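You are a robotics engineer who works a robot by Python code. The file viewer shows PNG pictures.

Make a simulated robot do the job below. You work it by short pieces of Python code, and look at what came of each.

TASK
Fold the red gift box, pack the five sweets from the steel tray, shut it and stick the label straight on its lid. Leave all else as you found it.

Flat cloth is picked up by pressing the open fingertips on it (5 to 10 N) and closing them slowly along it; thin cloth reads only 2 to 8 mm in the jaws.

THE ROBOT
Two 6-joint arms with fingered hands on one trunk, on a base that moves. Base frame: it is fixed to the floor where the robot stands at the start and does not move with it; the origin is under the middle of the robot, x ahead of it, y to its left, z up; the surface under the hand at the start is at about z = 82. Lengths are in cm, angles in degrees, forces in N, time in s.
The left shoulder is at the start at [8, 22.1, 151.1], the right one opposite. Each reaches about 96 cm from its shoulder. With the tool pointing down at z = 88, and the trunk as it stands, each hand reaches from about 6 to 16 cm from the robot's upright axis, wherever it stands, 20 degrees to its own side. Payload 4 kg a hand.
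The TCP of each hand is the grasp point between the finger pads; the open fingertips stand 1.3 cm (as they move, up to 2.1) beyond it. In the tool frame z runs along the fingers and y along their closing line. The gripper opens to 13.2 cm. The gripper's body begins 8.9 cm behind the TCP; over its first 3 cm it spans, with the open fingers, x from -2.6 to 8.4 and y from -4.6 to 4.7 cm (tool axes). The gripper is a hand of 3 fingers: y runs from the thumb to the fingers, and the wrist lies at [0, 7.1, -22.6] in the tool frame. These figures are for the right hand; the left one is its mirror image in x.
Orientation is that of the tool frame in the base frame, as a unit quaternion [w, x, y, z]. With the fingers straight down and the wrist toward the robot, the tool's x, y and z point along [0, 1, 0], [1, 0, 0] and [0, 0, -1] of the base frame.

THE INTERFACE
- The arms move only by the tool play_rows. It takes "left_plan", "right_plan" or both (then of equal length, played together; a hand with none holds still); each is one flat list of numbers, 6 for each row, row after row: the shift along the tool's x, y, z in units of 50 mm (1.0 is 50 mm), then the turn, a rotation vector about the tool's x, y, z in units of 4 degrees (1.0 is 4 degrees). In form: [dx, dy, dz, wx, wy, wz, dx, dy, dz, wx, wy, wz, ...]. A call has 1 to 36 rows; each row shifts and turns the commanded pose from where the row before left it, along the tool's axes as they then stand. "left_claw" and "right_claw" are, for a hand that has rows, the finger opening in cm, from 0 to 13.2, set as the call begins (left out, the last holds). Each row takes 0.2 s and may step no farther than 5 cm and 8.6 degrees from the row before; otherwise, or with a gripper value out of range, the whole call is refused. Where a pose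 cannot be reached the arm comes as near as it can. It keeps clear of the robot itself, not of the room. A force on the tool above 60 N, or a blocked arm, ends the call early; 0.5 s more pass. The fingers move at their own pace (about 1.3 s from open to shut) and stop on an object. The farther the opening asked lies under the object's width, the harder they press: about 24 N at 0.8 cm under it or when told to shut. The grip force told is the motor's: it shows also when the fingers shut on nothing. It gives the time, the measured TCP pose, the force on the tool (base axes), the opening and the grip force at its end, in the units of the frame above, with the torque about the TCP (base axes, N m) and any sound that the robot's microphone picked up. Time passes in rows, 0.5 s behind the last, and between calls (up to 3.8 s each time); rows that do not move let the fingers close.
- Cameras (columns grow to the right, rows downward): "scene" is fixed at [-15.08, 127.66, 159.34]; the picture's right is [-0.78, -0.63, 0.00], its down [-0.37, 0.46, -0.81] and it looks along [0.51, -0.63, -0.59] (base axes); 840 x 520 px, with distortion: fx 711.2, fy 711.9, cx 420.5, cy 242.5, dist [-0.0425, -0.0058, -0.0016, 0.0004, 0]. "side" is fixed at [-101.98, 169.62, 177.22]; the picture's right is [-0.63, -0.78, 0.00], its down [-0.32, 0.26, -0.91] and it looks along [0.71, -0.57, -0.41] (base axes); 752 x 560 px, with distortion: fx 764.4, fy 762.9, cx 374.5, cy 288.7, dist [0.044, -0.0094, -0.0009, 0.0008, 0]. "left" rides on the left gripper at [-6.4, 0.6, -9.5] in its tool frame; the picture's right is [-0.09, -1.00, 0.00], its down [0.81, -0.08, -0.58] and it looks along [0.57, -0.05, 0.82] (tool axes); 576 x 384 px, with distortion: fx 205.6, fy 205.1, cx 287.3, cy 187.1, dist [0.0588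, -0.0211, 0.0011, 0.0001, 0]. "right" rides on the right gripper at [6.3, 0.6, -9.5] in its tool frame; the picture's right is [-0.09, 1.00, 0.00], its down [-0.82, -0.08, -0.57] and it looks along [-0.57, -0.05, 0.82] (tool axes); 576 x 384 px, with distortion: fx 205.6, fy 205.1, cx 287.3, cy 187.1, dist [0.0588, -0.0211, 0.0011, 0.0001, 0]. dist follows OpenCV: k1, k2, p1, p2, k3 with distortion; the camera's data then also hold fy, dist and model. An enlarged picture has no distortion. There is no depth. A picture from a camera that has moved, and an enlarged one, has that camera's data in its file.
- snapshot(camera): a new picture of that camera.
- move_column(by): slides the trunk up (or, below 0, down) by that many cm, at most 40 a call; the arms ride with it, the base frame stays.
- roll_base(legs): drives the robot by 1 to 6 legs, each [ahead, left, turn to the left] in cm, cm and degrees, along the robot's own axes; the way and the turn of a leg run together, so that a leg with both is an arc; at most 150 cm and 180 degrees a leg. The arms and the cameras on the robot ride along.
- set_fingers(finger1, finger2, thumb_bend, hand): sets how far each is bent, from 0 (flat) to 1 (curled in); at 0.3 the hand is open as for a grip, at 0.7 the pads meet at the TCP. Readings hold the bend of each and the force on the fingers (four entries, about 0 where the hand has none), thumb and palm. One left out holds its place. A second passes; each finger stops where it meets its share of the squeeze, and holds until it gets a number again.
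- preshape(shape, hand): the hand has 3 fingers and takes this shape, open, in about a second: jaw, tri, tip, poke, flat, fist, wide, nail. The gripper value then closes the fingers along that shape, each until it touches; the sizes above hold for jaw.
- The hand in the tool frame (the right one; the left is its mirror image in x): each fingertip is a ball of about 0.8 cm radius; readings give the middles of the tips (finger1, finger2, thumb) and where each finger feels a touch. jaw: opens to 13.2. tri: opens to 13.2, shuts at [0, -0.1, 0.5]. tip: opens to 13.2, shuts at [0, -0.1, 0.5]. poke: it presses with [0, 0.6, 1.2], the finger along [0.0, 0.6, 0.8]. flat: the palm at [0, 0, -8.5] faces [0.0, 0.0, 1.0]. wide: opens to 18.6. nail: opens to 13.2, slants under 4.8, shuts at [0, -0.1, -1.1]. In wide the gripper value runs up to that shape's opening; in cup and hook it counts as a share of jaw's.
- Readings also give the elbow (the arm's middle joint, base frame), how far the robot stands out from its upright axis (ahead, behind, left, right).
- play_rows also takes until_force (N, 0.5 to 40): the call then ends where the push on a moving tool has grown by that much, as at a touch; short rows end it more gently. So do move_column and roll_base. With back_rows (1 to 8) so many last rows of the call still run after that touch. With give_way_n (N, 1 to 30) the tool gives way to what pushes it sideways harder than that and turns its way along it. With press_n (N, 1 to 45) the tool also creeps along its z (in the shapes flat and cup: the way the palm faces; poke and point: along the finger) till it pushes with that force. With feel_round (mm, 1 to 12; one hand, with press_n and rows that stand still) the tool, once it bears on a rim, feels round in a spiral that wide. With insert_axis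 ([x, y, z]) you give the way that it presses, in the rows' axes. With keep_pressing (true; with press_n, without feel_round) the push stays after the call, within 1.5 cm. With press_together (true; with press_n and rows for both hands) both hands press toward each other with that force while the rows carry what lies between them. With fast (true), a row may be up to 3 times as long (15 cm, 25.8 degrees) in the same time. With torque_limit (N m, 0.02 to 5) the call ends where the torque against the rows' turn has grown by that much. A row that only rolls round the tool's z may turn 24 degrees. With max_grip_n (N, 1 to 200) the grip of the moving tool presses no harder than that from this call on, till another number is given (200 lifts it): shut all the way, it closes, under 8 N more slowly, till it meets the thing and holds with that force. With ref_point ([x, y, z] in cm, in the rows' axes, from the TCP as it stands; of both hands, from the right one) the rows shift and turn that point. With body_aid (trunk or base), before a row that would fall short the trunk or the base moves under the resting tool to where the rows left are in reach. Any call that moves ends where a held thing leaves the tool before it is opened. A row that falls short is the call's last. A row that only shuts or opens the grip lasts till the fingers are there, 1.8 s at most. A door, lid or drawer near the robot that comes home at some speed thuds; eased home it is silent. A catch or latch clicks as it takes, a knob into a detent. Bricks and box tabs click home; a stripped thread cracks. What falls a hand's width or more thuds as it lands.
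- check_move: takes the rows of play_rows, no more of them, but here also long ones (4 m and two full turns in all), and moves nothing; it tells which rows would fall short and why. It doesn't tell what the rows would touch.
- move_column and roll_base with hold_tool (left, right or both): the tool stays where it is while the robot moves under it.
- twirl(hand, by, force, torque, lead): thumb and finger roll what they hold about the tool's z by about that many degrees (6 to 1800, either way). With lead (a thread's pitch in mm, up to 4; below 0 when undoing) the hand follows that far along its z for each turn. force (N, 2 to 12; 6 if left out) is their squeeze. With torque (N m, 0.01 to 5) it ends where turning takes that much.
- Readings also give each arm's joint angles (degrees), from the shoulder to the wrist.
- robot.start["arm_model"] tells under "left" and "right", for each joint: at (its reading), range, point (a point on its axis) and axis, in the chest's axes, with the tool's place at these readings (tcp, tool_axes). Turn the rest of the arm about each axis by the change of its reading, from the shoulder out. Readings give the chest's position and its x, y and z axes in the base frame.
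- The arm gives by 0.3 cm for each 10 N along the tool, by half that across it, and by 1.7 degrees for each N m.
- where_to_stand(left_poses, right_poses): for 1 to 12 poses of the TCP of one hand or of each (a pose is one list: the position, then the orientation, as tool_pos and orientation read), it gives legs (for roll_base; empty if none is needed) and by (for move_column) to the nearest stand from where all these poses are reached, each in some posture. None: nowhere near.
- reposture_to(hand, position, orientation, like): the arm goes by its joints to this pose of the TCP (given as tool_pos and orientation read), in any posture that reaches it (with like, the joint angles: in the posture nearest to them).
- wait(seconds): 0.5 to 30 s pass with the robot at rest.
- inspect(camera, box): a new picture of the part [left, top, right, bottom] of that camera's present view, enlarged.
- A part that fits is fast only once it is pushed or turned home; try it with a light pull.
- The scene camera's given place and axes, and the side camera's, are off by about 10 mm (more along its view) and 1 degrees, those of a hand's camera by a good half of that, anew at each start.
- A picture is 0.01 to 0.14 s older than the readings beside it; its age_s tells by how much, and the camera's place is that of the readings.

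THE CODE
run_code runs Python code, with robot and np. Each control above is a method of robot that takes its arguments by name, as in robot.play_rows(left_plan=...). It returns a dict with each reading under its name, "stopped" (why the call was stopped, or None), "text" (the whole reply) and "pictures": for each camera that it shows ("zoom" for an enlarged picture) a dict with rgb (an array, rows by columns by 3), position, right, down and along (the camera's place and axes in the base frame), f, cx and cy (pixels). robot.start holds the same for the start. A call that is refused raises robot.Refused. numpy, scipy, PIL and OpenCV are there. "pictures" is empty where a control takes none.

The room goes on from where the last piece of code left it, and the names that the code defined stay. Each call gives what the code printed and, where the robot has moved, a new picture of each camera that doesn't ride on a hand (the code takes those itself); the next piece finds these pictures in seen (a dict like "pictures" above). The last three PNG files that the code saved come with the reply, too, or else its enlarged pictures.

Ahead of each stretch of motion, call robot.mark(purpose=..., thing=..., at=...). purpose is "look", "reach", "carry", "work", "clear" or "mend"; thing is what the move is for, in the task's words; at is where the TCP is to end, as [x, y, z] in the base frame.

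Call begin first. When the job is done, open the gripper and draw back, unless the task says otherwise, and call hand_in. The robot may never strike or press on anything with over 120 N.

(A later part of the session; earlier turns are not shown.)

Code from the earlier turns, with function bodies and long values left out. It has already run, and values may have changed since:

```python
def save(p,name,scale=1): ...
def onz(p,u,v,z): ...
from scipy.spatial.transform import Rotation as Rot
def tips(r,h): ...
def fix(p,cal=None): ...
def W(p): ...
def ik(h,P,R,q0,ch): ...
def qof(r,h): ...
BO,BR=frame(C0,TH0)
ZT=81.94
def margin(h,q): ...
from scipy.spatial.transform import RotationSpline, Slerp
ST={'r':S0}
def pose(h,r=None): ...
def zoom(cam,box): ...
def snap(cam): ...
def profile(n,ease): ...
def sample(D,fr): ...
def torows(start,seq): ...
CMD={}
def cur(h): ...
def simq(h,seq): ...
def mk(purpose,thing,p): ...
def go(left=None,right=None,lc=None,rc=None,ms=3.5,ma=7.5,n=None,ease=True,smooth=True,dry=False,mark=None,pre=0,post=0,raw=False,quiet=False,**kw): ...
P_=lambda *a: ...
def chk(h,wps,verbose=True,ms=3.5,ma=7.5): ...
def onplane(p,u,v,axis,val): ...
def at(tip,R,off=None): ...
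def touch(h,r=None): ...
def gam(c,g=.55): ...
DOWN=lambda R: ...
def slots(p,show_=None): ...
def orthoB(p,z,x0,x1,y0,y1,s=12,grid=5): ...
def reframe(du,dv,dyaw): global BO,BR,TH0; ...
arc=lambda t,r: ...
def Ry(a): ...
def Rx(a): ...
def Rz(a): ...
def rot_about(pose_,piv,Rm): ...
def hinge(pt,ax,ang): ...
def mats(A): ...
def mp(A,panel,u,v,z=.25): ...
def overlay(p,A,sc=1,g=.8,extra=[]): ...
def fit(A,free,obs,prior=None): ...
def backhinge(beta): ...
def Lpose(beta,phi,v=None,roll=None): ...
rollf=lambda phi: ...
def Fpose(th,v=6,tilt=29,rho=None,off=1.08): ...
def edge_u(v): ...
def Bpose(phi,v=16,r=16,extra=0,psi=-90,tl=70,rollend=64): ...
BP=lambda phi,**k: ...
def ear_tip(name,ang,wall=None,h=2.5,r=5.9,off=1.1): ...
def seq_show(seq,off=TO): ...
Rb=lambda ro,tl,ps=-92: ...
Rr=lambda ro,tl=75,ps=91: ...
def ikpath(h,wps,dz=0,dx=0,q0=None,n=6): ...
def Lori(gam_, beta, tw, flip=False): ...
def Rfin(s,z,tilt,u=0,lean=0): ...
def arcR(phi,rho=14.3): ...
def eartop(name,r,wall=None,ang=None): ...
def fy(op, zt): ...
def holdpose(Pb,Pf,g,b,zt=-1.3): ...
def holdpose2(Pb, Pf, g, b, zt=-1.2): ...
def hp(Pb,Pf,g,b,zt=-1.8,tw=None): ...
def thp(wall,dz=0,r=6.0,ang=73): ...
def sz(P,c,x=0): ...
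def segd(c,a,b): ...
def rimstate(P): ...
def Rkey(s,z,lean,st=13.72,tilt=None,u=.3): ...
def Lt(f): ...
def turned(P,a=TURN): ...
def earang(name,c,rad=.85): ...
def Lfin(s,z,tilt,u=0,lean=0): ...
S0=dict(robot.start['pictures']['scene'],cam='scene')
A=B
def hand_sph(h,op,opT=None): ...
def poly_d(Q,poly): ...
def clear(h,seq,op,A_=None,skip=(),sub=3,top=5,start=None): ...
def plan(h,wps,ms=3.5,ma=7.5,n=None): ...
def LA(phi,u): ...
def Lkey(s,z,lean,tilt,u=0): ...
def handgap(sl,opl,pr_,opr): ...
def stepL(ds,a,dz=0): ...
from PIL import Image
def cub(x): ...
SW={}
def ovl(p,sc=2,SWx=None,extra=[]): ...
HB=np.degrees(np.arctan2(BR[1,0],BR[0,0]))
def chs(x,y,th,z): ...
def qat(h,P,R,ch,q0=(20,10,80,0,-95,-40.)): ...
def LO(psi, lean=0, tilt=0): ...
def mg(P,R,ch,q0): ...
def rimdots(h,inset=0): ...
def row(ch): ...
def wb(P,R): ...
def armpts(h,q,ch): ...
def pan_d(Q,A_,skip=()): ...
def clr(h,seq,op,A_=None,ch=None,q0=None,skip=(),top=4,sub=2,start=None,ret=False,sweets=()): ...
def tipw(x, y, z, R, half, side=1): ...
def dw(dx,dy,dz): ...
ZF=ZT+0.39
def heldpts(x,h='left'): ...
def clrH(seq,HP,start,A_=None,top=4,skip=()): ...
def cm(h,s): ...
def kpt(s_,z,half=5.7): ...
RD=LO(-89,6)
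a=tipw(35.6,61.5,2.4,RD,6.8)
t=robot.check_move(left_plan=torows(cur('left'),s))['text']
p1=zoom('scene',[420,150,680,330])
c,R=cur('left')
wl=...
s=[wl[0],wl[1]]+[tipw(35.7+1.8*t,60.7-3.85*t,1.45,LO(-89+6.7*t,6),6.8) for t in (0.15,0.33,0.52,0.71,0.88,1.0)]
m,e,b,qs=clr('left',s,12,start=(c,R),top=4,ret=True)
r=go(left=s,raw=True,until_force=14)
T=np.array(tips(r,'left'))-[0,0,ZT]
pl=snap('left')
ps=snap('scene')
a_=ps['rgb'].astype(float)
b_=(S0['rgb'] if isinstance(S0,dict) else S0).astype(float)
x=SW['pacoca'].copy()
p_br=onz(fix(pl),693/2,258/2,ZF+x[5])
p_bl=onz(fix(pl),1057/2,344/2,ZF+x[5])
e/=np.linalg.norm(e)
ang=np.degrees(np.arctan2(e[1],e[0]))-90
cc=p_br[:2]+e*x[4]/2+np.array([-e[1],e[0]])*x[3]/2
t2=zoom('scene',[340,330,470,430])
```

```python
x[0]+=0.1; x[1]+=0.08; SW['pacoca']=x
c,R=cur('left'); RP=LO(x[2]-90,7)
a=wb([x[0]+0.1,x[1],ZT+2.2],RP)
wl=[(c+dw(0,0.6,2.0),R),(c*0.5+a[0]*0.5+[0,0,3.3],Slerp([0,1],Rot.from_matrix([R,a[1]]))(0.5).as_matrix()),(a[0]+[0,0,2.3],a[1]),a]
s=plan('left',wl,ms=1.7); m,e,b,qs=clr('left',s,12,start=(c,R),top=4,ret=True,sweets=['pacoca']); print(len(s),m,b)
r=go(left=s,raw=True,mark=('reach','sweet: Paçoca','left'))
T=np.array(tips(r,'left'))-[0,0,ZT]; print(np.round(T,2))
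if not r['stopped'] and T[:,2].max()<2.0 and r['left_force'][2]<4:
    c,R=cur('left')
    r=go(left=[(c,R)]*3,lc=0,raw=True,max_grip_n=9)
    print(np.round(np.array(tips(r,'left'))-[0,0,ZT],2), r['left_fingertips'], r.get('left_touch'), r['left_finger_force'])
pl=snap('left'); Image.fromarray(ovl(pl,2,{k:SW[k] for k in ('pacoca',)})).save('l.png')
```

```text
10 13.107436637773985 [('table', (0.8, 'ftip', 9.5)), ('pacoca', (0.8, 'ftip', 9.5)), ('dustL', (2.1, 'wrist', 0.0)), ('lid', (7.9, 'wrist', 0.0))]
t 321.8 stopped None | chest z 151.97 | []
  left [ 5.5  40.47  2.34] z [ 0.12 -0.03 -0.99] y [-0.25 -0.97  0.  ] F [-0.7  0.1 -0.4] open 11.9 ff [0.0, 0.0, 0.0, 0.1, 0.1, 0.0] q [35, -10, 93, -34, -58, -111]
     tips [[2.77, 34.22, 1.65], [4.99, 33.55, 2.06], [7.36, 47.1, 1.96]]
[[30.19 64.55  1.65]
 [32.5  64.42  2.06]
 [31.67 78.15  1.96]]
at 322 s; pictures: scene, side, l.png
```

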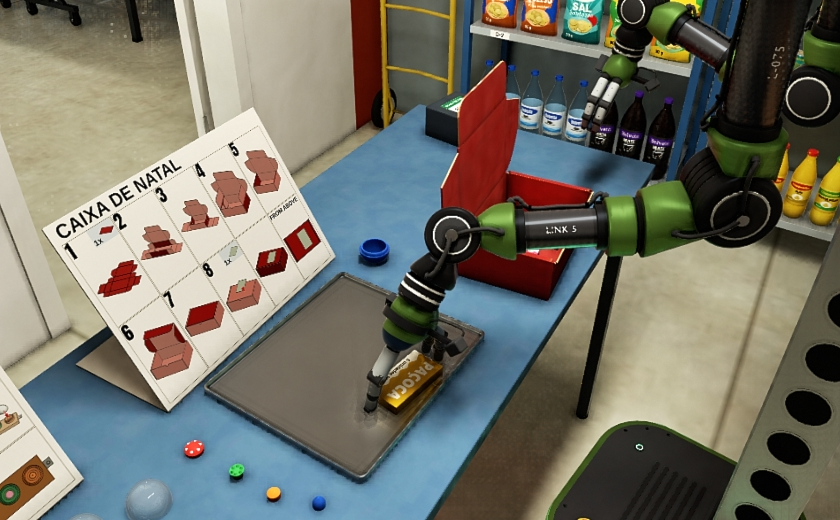

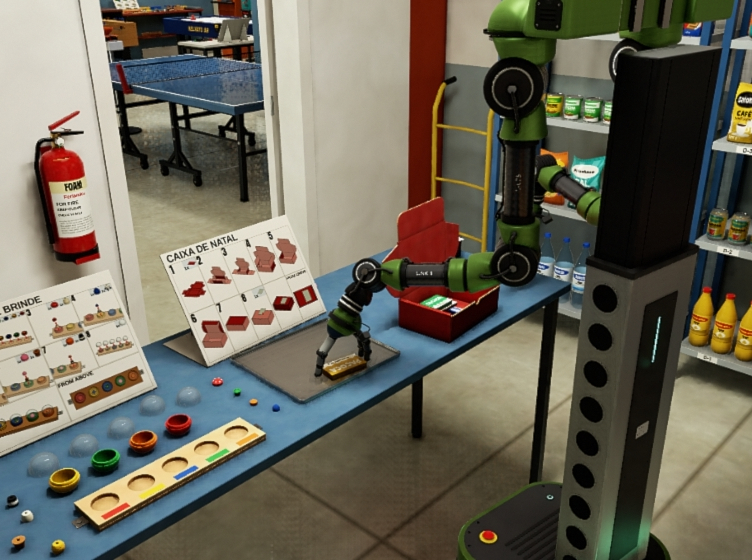

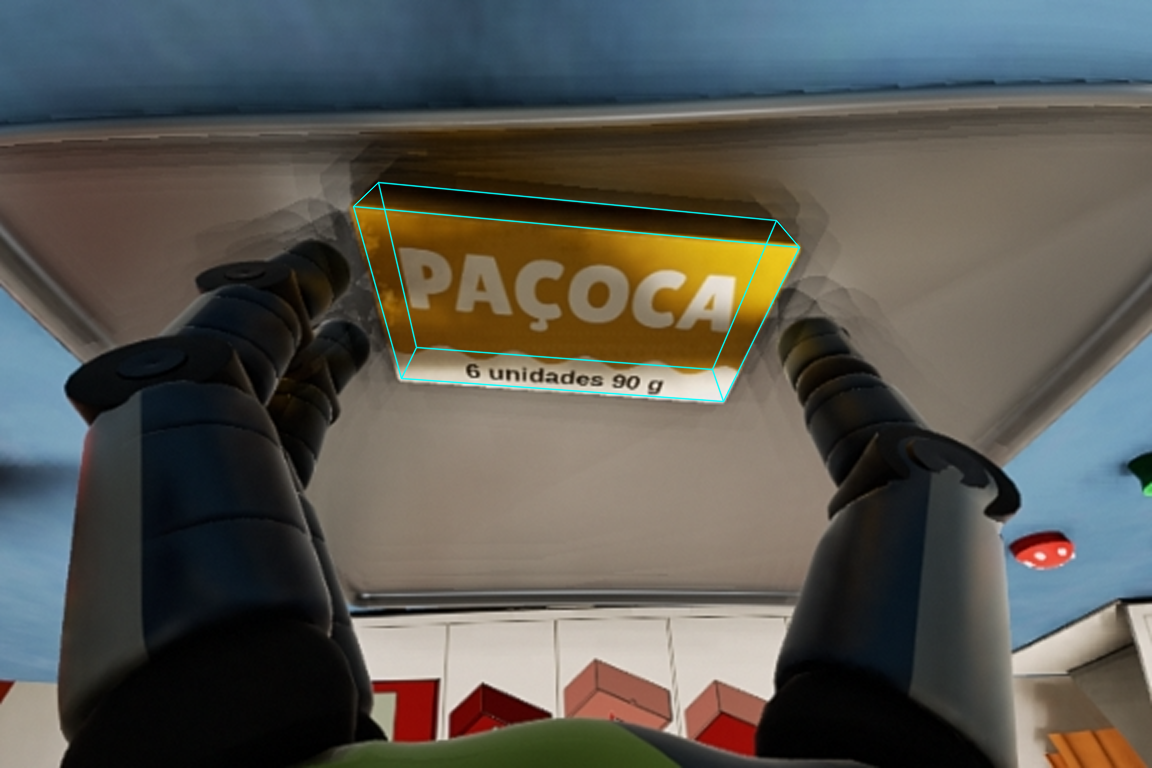

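```python
c,R=cur('left')
r=go(left=[(c+dw(0,-0.15,-0.35),R)],raw=True,quiet=True)
c,R=cur('left')
r=go(left=[(c,R)]*3,lc=0,raw=True,max_grip_n=9)
print(np.round(np.array(tips(r,'left'))-[0,0,ZT],2), r['left_fingertips'], r.get('left_touch'), r['left_finger_force'])
pl=snap('left'); Image.fromarray(ovl(pl,2,{k:SW[k] for k in ('pacoca',)})).save('l.png')
HP=heldpts(SW['pacoca'])
end=(P_(-1.95,0.7,4.1),LO(-90,8))
wl=[(c+[-0.2,-0.3,3],R),(P_(2.5,32,10),LO(-104,7)),(P_(0.5,24,12.9),LO(-103,8)),(P_(-0.8,8,13),LO(-102,15)),(P_(-1.8,1.6,11),LO(-99,17)),(P_(-2.0,0.7,6.5),LO(-92,12)),end]
s=plan('left',wl,ms=3.3); m,e,b,qs=clr('left',s,10.4,start=(c,R),top=5,ret=True); print(m,b); clrH(s,HP,(c,R),top=5)
print(np.round(s[-1][0]+HP[[16,20,24,28]]@s[-1][1].T,2))
t=robot.check_move(left_plan=torows(cur('left'),s))['text']; print(t[:60])
```

```text
t 324.2 stopped None | chest z 151.97 | []
  left [ 5.56 40.27  2.01] z [ 0.12 -0.03 -0.99] y [-0.26 -0.97 -0.  ] F [0.3 0.3 0.2] open 9.9 ff [5.3, 4.2, 0.0, 0.0, 9.5, 0.1] q [34, -10, 93, -34, -57, -111]
     tips [[3.04, 34.95, 1.33], [5.3, 34.31, 1.6], [7.14, 45.93, 1.71]]
[[30.29 65.33  1.33]
 [32.63 65.23  1.6 ]
 [31.72 76.96  1.71]] [[-1.15, 5.79, 0.53], [1.21, 5.83, 0.56], [0.04, -5.87, 0.32]] [[-1.18, 5.19, 0.56], [1.28, 5.24, 0.48], [0.0, -5.27, 0.18]] 9.3
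0.8159625040577083 [('table', (1.2, 'ftip', 0.0)), ('base', (2.4, 'ftip', 17.5)), ('inL', (2.9, 'ttip', 13.0)), ('outL', (3.1, 'ftip', 9.0)), ('front', (3.5, 'fprox', 16.5))]
held [('base', (2.2, 18.0)), ('inL', (2.2, 13.3)), ('outL', (2.4, 13.0)), ('feL', (3.0, 13.3)), ('front', (3.2, 15.3))]
[[ 0.49 -4.55  2.52]
 [-4.92 -4.57  2.45]
 [-4.95  5.86  2.43]
 [ 0.46  5.88  2.5 ]]
every row is in reach
left fingertips at the last pose, as n
at 324 s; pictures: scene, side, l.png
```

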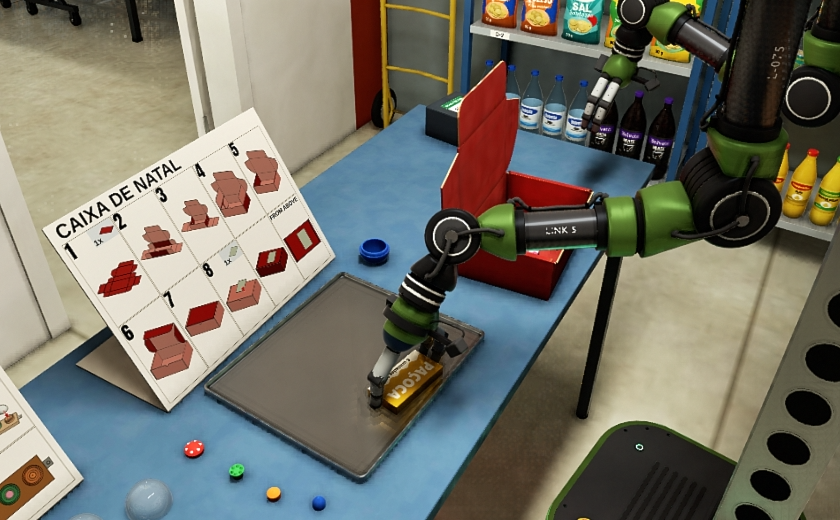

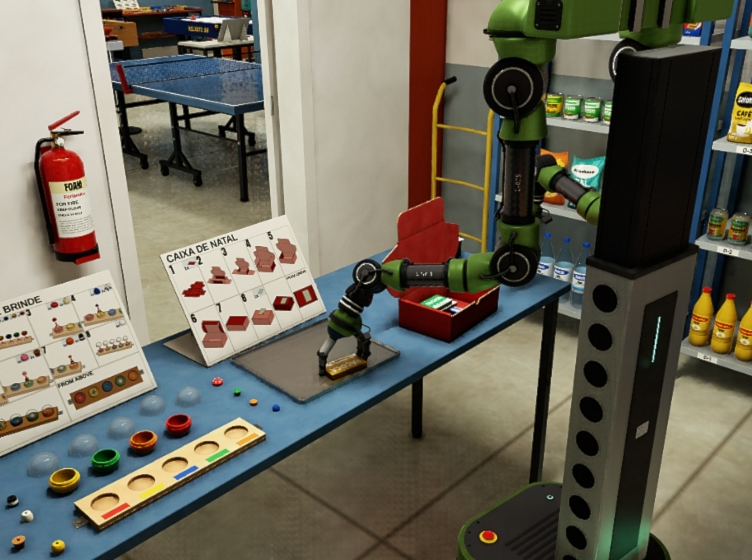

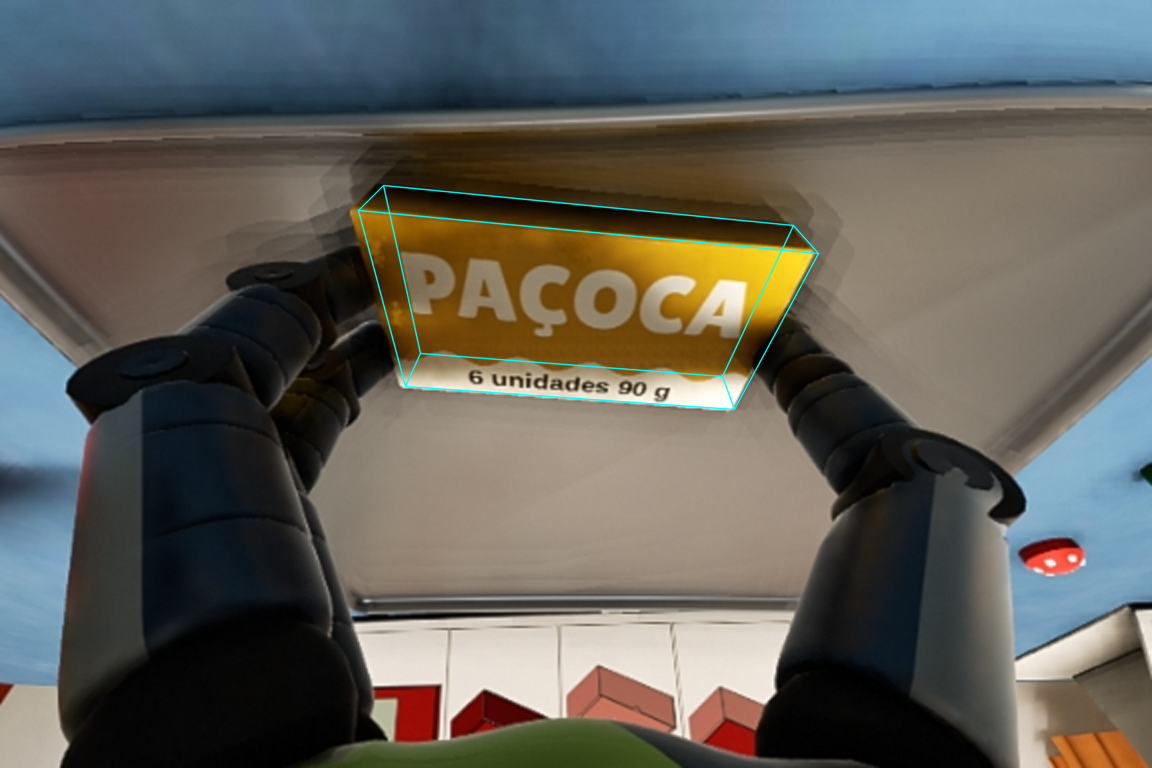

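```python
wl[-1]=(P_(-1.7,0.7,4.1),LO(-90,8))
s=plan('left',wl,ms=3.3)
r=go(left=s,raw=True,mark=('carry','sweet: Paçoca','left'))
if not r['stopped'] and r['left_opening']>9.3 and r['left_force'][2]<1.5:
    c,R=cur('left')
    r=go(left=[(c+[0,0,-z],R) for z in (0.25,0.5,0.7,0.9,1.05)],raw=True,until_force=2.0)
pl=snap('left'); Image.fromarray(np.asarray(overlay(pl,A,2))).save('l.png')
p1=zoom('scene',[420,150,680,330]); save(p1,'z1.png')
```

```text
t 328.4 stopped None | chest z 151.92 | []
  left [-1.74  0.97  4.11] z [ 0.14  0.   -0.99] y [-0.01 -1.   -0.  ] F [-0.1 -0.2 -1.3] open 9.9 ff [5.3, 4.2, 0.1, 0.1, 9.5, 0.1] q [-38, -1, 87, -32, -113, -41]
     tips [[-2.83, -4.81, 3.4], [-0.49, -4.86, 3.71], [-1.62, 6.84, 3.82]]
t 329.8 stopped stopped in row 5 (left hand): the force on the tool changed by as much as was asked; the commanded pose now lies on the row's line, as far along as the tool got | chest z 151.91 | []
  left [-1.78  0.72  3.54] z [ 0.14  0.   -0.99] y [-0.01 -1.   -0.  ] F [-0.2  0.4  0. ] open 9.9 ff [5.3, 4.0, 0.0, 0.0, 9.5, 0.1] q [-38, 0, 86, -32, -112, -40]
     tips [[-2.87, -5.06, 2.84], [-0.53, -5.11, 3.14], [-1.66, 6.59, 3.24]]
at 330 s; pictures: scene, side, l.png, z1.png
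```

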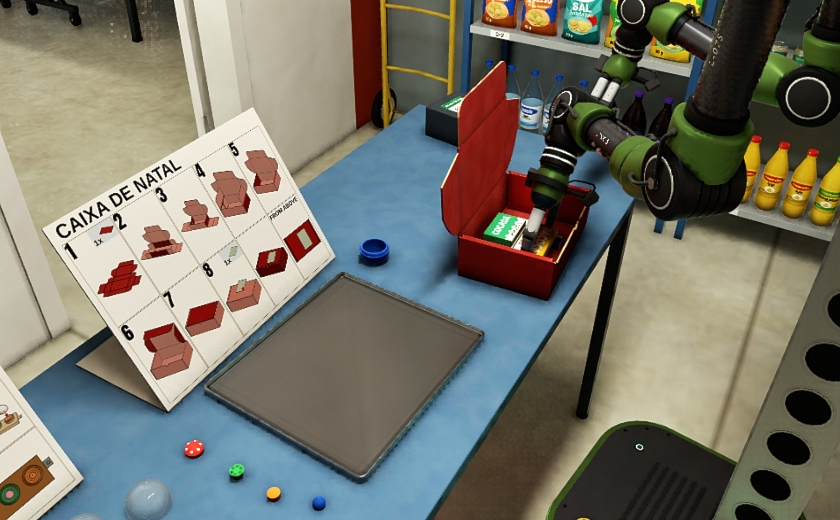

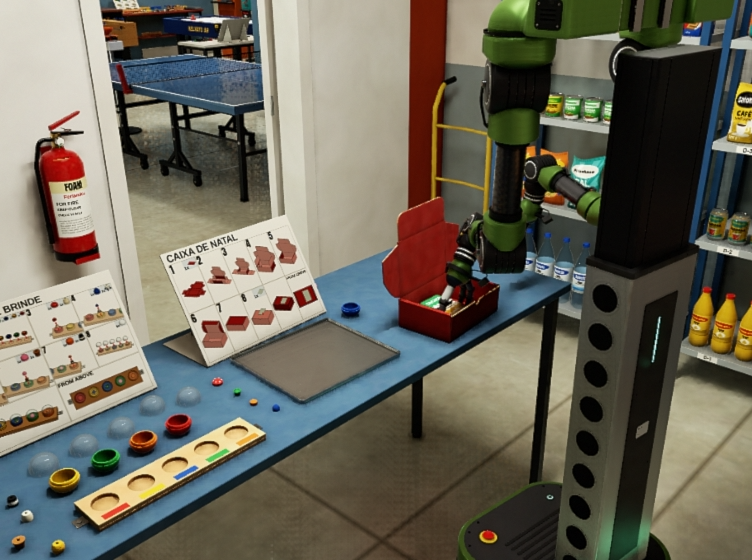

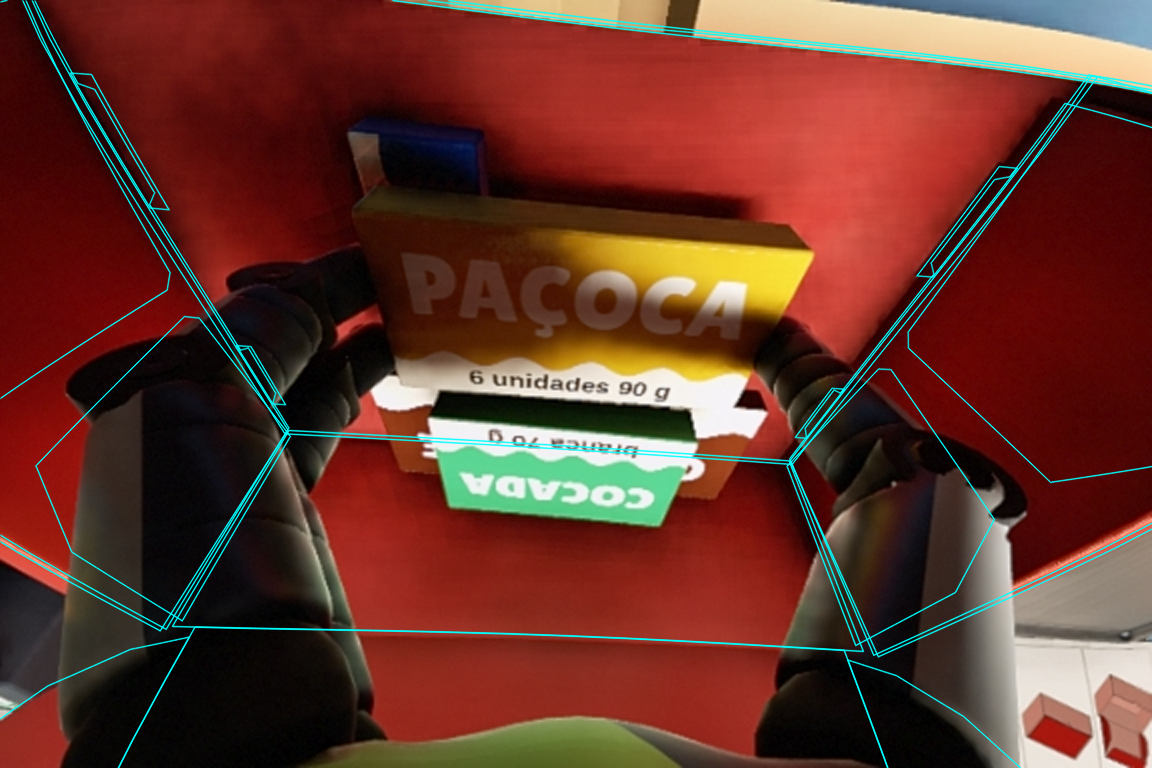

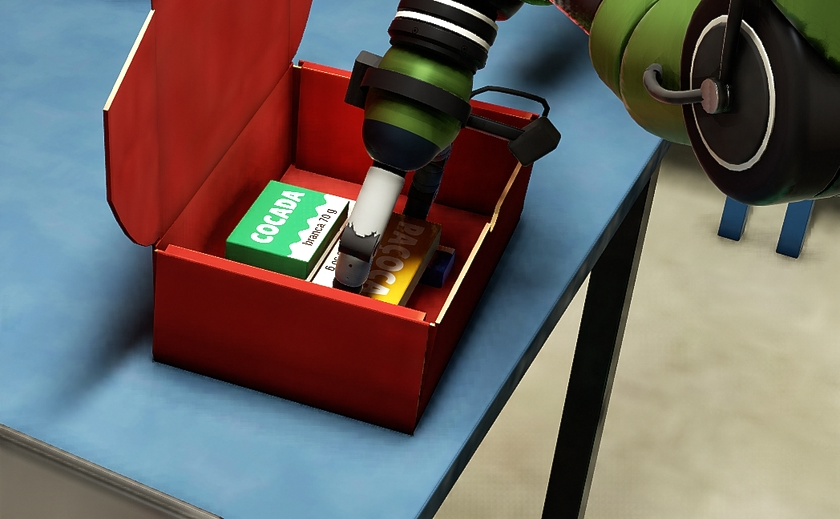

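```python
def lidf(th,hu=8.6,hz=8.15):
    t=np.radians(th); es=np.array([-np.cos(t),0,np.sin(t)]); nl=np.array([-np.sin(t),0,-np.cos(t)]); return np.array([hu,0,hz]),es,nl
EV=np.array([0,1.,0])
def flap_pose(sg,th,gam_,eta,p=35,s=10.3,d=5.0,hu=8.6,off=0.2,back=0):
    H,es,nl=lidf(th,hu)
    ed=lambda a: sg*EV*np.cos(np.radians(a))+nl*np.sin(np.radians(a))
    no=lambda a: -nl*np.cos(np.radians(a))+sg*EV*np.sin(np.radians(a))
    z=-np.cos(np.radians(p))*ed(eta)-np.sin(np.radians(p))*es; y=no(eta); R=np.stack([np.cross(y,z),y,z],1)
    P=H+es*s+sg*EV*11.6+ed(gam_)*d
    return P-z*(0.45+back)+y*off,R
def chD(D,z,dv=0,dth=0):
    c=W([-D,dv,0]); return (np.array([c[0]+0.11,c[1]-0.24,z]),Rz(HB+dth))
def chain(h,poses,ch,q0):
    q=np.array(q0,float); out=[]
    for p,R in poses:
        q,e=ik(h,W(p),BR@R,q,ch)[:2]; out.append((q.copy(),float(np.max(np.abs(e)))))
    return out
def mrg(h,o): return min(-99 if e>0.05 else min(margin(h,q),q[1]+23,q[2]-15,abs(q[4])-10) for q,e in o)
rs=[]
for D in (50,54,58,62,66):
  for z in (134,140,146,152,158):
    for lead in (20,30):
      for p in (25,35,45):
        ps_=[flap_pose(1,92,g,lead+(95-lead)*g/100,p) for g in (0,30,60,100)]+[flap_pose(1,th,100,95,p) for th in (75,60,45)]
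        o=chain('left',ps_,chD(D,z),(5,30,60,-60,-100,0))
        rs.append((round(mrg('left',o)),D,z,lead,p,o[0][0].round().astype(int).tolist(),o[-1][0].round().astype(int).tolist()))
rs.sort(reverse=True)
for a_ in rs[:14]: print(a_)
print([a_[:5] for a_ in rs if a_[3]==20][:8])
```

```text
(6, 58, 152, 30, 25, [17, 41, 27, 60, -109, -13], [-12, 10, 25, 155, -76, -85])
(6, 54, 158, 20, 45, [13, 44, 23, 41, -109, -10], [-14, -6, 51, 151, -51, -67])
(5, 54, 158, 30, 45, [13, 32, 44, 48, -110, 4], [-14, -6, 51, 151, -51, -67])
(4, 62, 146, 30, 25, [16, 47, 27, 63, -111, -7], [-10, 2, 52, 150, -59, -75])
(4, 58, 152, 30, 35, [15, 38, 39, 56, -111, 0], [-12, -3, 53, 150, -55, -71])
(4, 54, 158, 30, 35, [16, 33, 36, 53, -108, -7], [-14, 8, 19, 157, -74, -83])
(3, 58, 152, 20, 45, [12, 50, 21, 42, -112, -6], [-12, -9, 68, 140, -41, -54])
(2, 66, 140, 30, 35, [13, 55, 28, 58, -113, 6], [-9, -3, 77, 132, -37, -47])
(2, 62, 146, 30, 35, [14, 45, 37, 58, -113, 5], [-10, -5, 67, 142, -45, -60])
(2, 58, 152, 30, 45, [12, 38, 45, 50, -113, 9], [-12, -9, 68, 140, -41, -54])
(2, 50, 158, 30, 35, [17, 23, 53, 55, -113, -2], [-17, -1, 33, 160, -70, -83])
(1, 66, 140, 30, 45, [11, 56, 30, 52, -114, 13], [-9, -6, 87, 110, -30, -19])
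(1, 50, 158, 30, 45, [14, 23, 59, 49, -114, 8], [-17, -12, 56, 155, -51, -70])
(0, 62, 146, 30, 45, [12, 46, 41, 52, -115, 13], [-10, -9, 79, 127, -34, -38])
[(6, 54, 158, 20, 45), (3, 58, 152, 20, 45), (-1, 50, 158, 20, 35), (-2, 54, 152, 20, 25), (-3, 50, 158, 20, 45), (-5, 58, 146, 20, 25), (-5, 54, 152, 20, 35), (-7, 62, 140, 20, 35)]
at 330 s; pictures: none, as the robot has not moved
```

```python
rs=[]
for D in (50,53,56,59,62):
  for z in (146,149,152,155,158):
    for lead in (25,35):
      for p in (30,40):
       for ee in (75,90):
        ps_=[flap_pose(1,92,g,lead+(ee-lead)*g/100,p) for g in (0,50,100)]+[flap_pose(1,th,100,ee,p) for th in (72,52)]
        o=chain('left',ps_,chD(D,z),(5,30,60,50,-100,0))
        rs.append((round(mrg('left',o)),D,z,lead,p,ee,o[0][0].round().astype(int).tolist(),o[-1][0].round().astype(int).tolist()))
rs.sort(reverse=True)
for a_ in rs[:12]: print(a_)
print([a_[:6] for a_ in rs if a_[3]==25][:8])
ps=snap('scene'); p1=zoom('scene',[400,40,620,260]); p2=zoom('side',[360,185,520,345])
Image.fromarray(np.asarray(overlay(p1,A,1.6))).save('o1.png'); Image.fromarray(np.asarray(overlay(p2,A,1.6))).save('o2.png')
pr=snap('right'); Image.fromarray(np.asarray(overlay(pr,A,2))).save('r.png')
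```

```text
(13, 56, 158, 35, 30, 90, [16, 36, 29, 58, -102, -11], [-9, 2, 37, 144, -63, -73])
(13, 56, 158, 35, 30, 75, [16, 36, 29, 58, -102, -11], [3, 2, 43, 116, -66, -63])
(11, 62, 152, 35, 40, 90, [13, 46, 28, 54, -104, 3], [-7, -5, 68, 122, -40, -39])
(11, 62, 152, 35, 40, 75, [13, 46, 28, 54, -104, 3], [1, -3, 70, 98, -52, -28])
(10, 59, 155, 35, 40, 90, [13, 39, 36, 54, -105, 3], [-8, -6, 64, 129, -43, -47])
(10, 59, 155, 35, 40, 75, [13, 39, 36, 54, -105, 3], [1, -5, 66, 102, -54, -35])
(10, 56, 158, 35, 40, 90, [14, 33, 40, 53, -105, 2], [-9, -6, 57, 135, -47, -55])
(10, 56, 158, 35, 40, 75, [14, 33, 40, 53, -105, 2], [1, -6, 60, 106, -55, -43])
(9, 59, 155, 35, 30, 90, [16, 42, 24, 59, -102, -10], [-8, 1, 47, 140, -56, -66])
(9, 59, 155, 35, 30, 75, [16, 42, 24, 59, -102, -10], [2, 1, 51, 113, -63, -55])
(8, 62, 149, 35, 30, 90, [15, 42, 34, 61, -107, 0], [-7, -3, 65, 132, -47, -54])
(8, 62, 149, 35, 30, 75, [15, 42, 34, 61, -107, 0], [2, -2, 67, 106, -58, -41])
[(5, 59, 152, 25, 40, 90), (5, 59, 152, 25, 40, 75), (4, 53, 158, 25, 40, 90), (4, 53, 158, 25, 40, 75), (3, 56, 155, 25, 40, 90), (3, 56, 155, 25, 40, 75), (2, 53, 158, 25, 30, 90), (2, 53, 158, 25, 30, 75)]
at 330 s; pictures: o1.png, o2.png, r.png
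```

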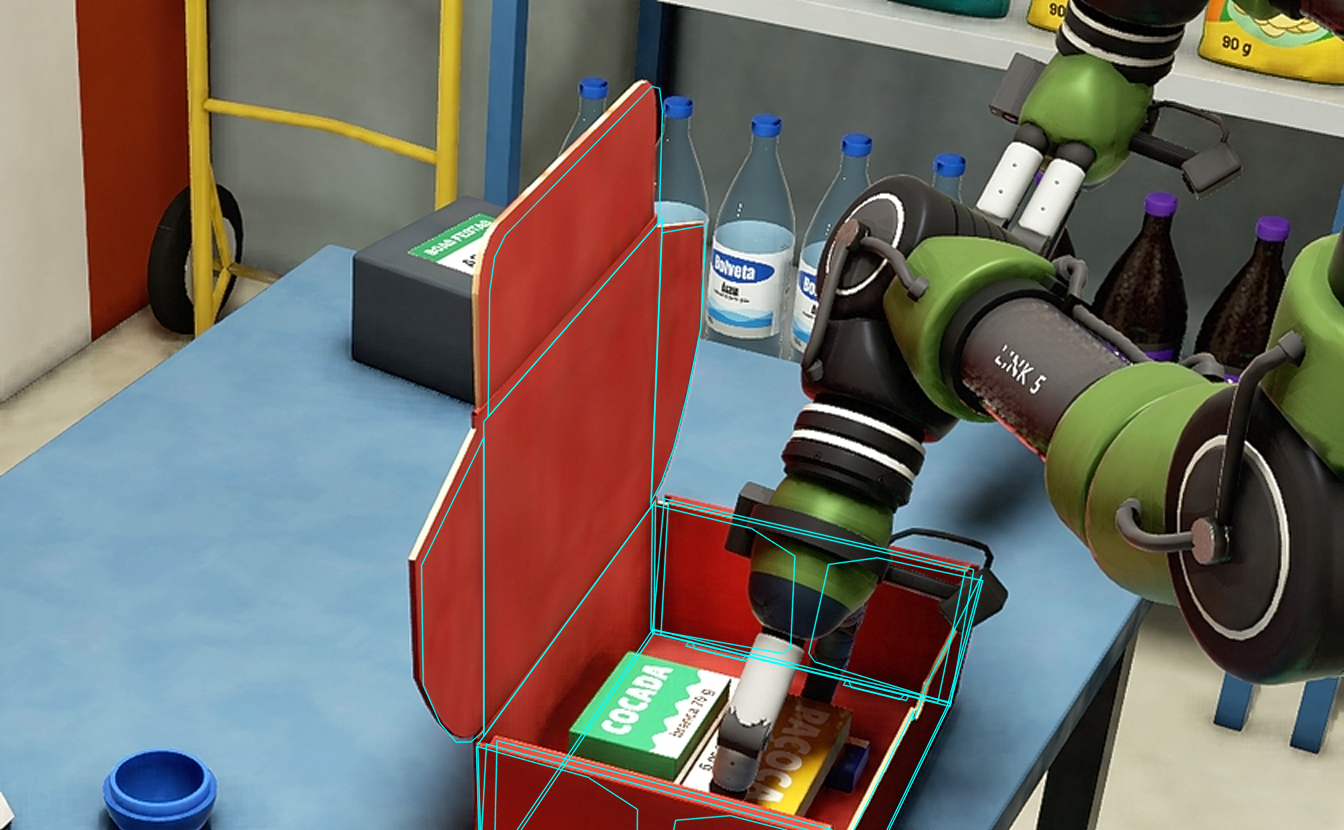

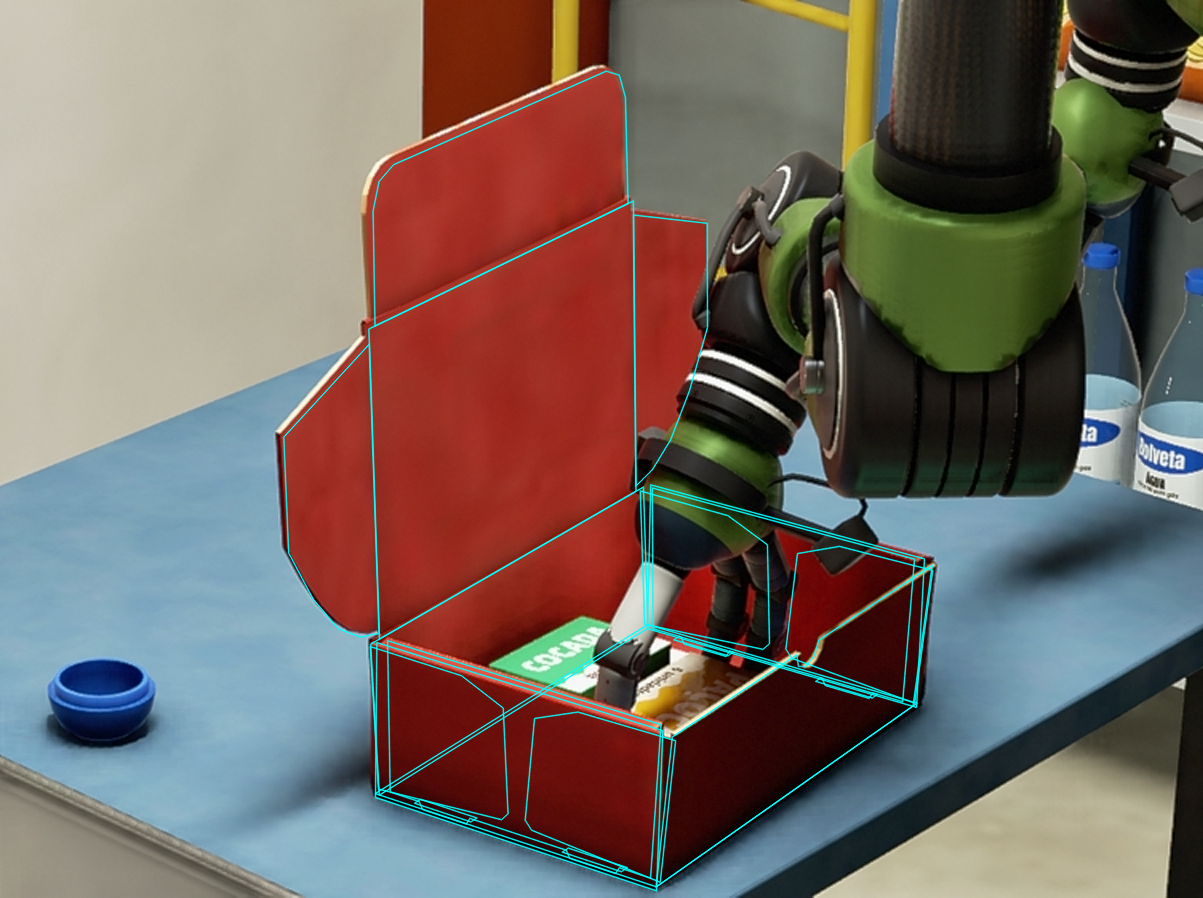

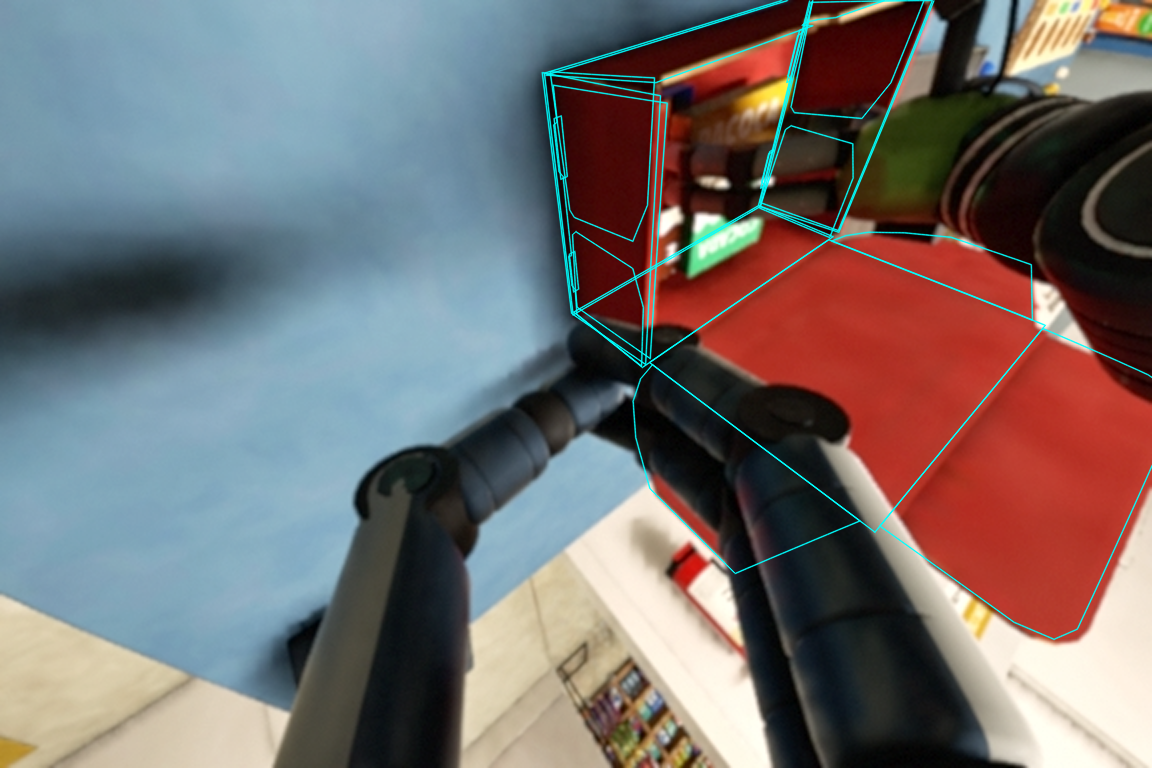

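```python
CMD.clear(); c,R=cur('left')
wl=[(c+[0,0,2.5],LO(-92,11)),(P_(-1.8,1.5,10.8),LO(-98,17)),(P_(-1.4,7,12.8),LO(-102,15)),(P_(-0.5,17,13.5),LO(-95,12))]
s=[(c,R)]*2+plan('left',wl,ms=3.8)
m,e,b,qs=clr('left',s,11.8,start=(c,R),top=4,skip=('base',),ret=True); print(m,b)
t=robot.check_move(left_plan=torows(cur('left'),s))['text']; print(t[:60])
# check the arms along the planned roll
tgt=W([-59,0,0])[:2]; print(tgt)
for f_ in (0.33,0.66,1):
    ch=chs(-5.56+(tgt[0]+5.56)*f_,25.05+(tgt[1]-25.05)*f_,HB*f_,152)
    print(qat('left',W(s[-1][0]),BR@s[-1][1],ch,qs[-1]),qat('right',*pose('right'),ch,qof(ST['r'],'right')))
if t.startswith('every'):
    r=go(left=s,lc=11.8,raw=True,mark=('clear','sweet: Paçoca','left'))
p1=zoom('scene',[420,150,680,330]); save(p1,'z1.png'); pr=snap('right'); save(pr,'r.png',2)
```

```text
0.7316530510362043 [('table', (2.1, 'ftip', 1.5)), ('inL', (2.5, 'ttip', 5.0)), ('outL', (2.7, 'ttip', 5.0)), ('feL', (3.4, 'tprox', 0.0))]
every row is in reach
left fingertips at the last pose, as n
[-21.9384748   16.92324827]
([-14, -8, 109, -42, -101, -77], 0.0) ([8, -4, 110, 0, -96, -99], 0.0)
([-13, 2, 98, -42, -97, -80], 0.0) ([9, 1, 104, -1, -96, -96], 0.0)
([-14, 14, 84, -41, -93, -81], 0.0) ([11, 7, 97, -1, -94, -93], 0.0)
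t 333.2 stopped None | chest z 152.02 | []
  left [-0.28 16.99 13.54] z [ 0.21 -0.02 -0.98] y [-0.09 -1.   -0.  ] F [1.  1.3 0.3] open 11.68 ff [0.0, 0.1, 0.0, 0.1, 0.0, 0.0] q [-16, -19, 119, -42, -104, -70]
     tips [[-1.85, 10.44, 12.72], [0.46, 10.19, 13.25], [0.44, 23.73, 13.07]]
at 333 s; pictures: scene, side, z1.png, r.png
```

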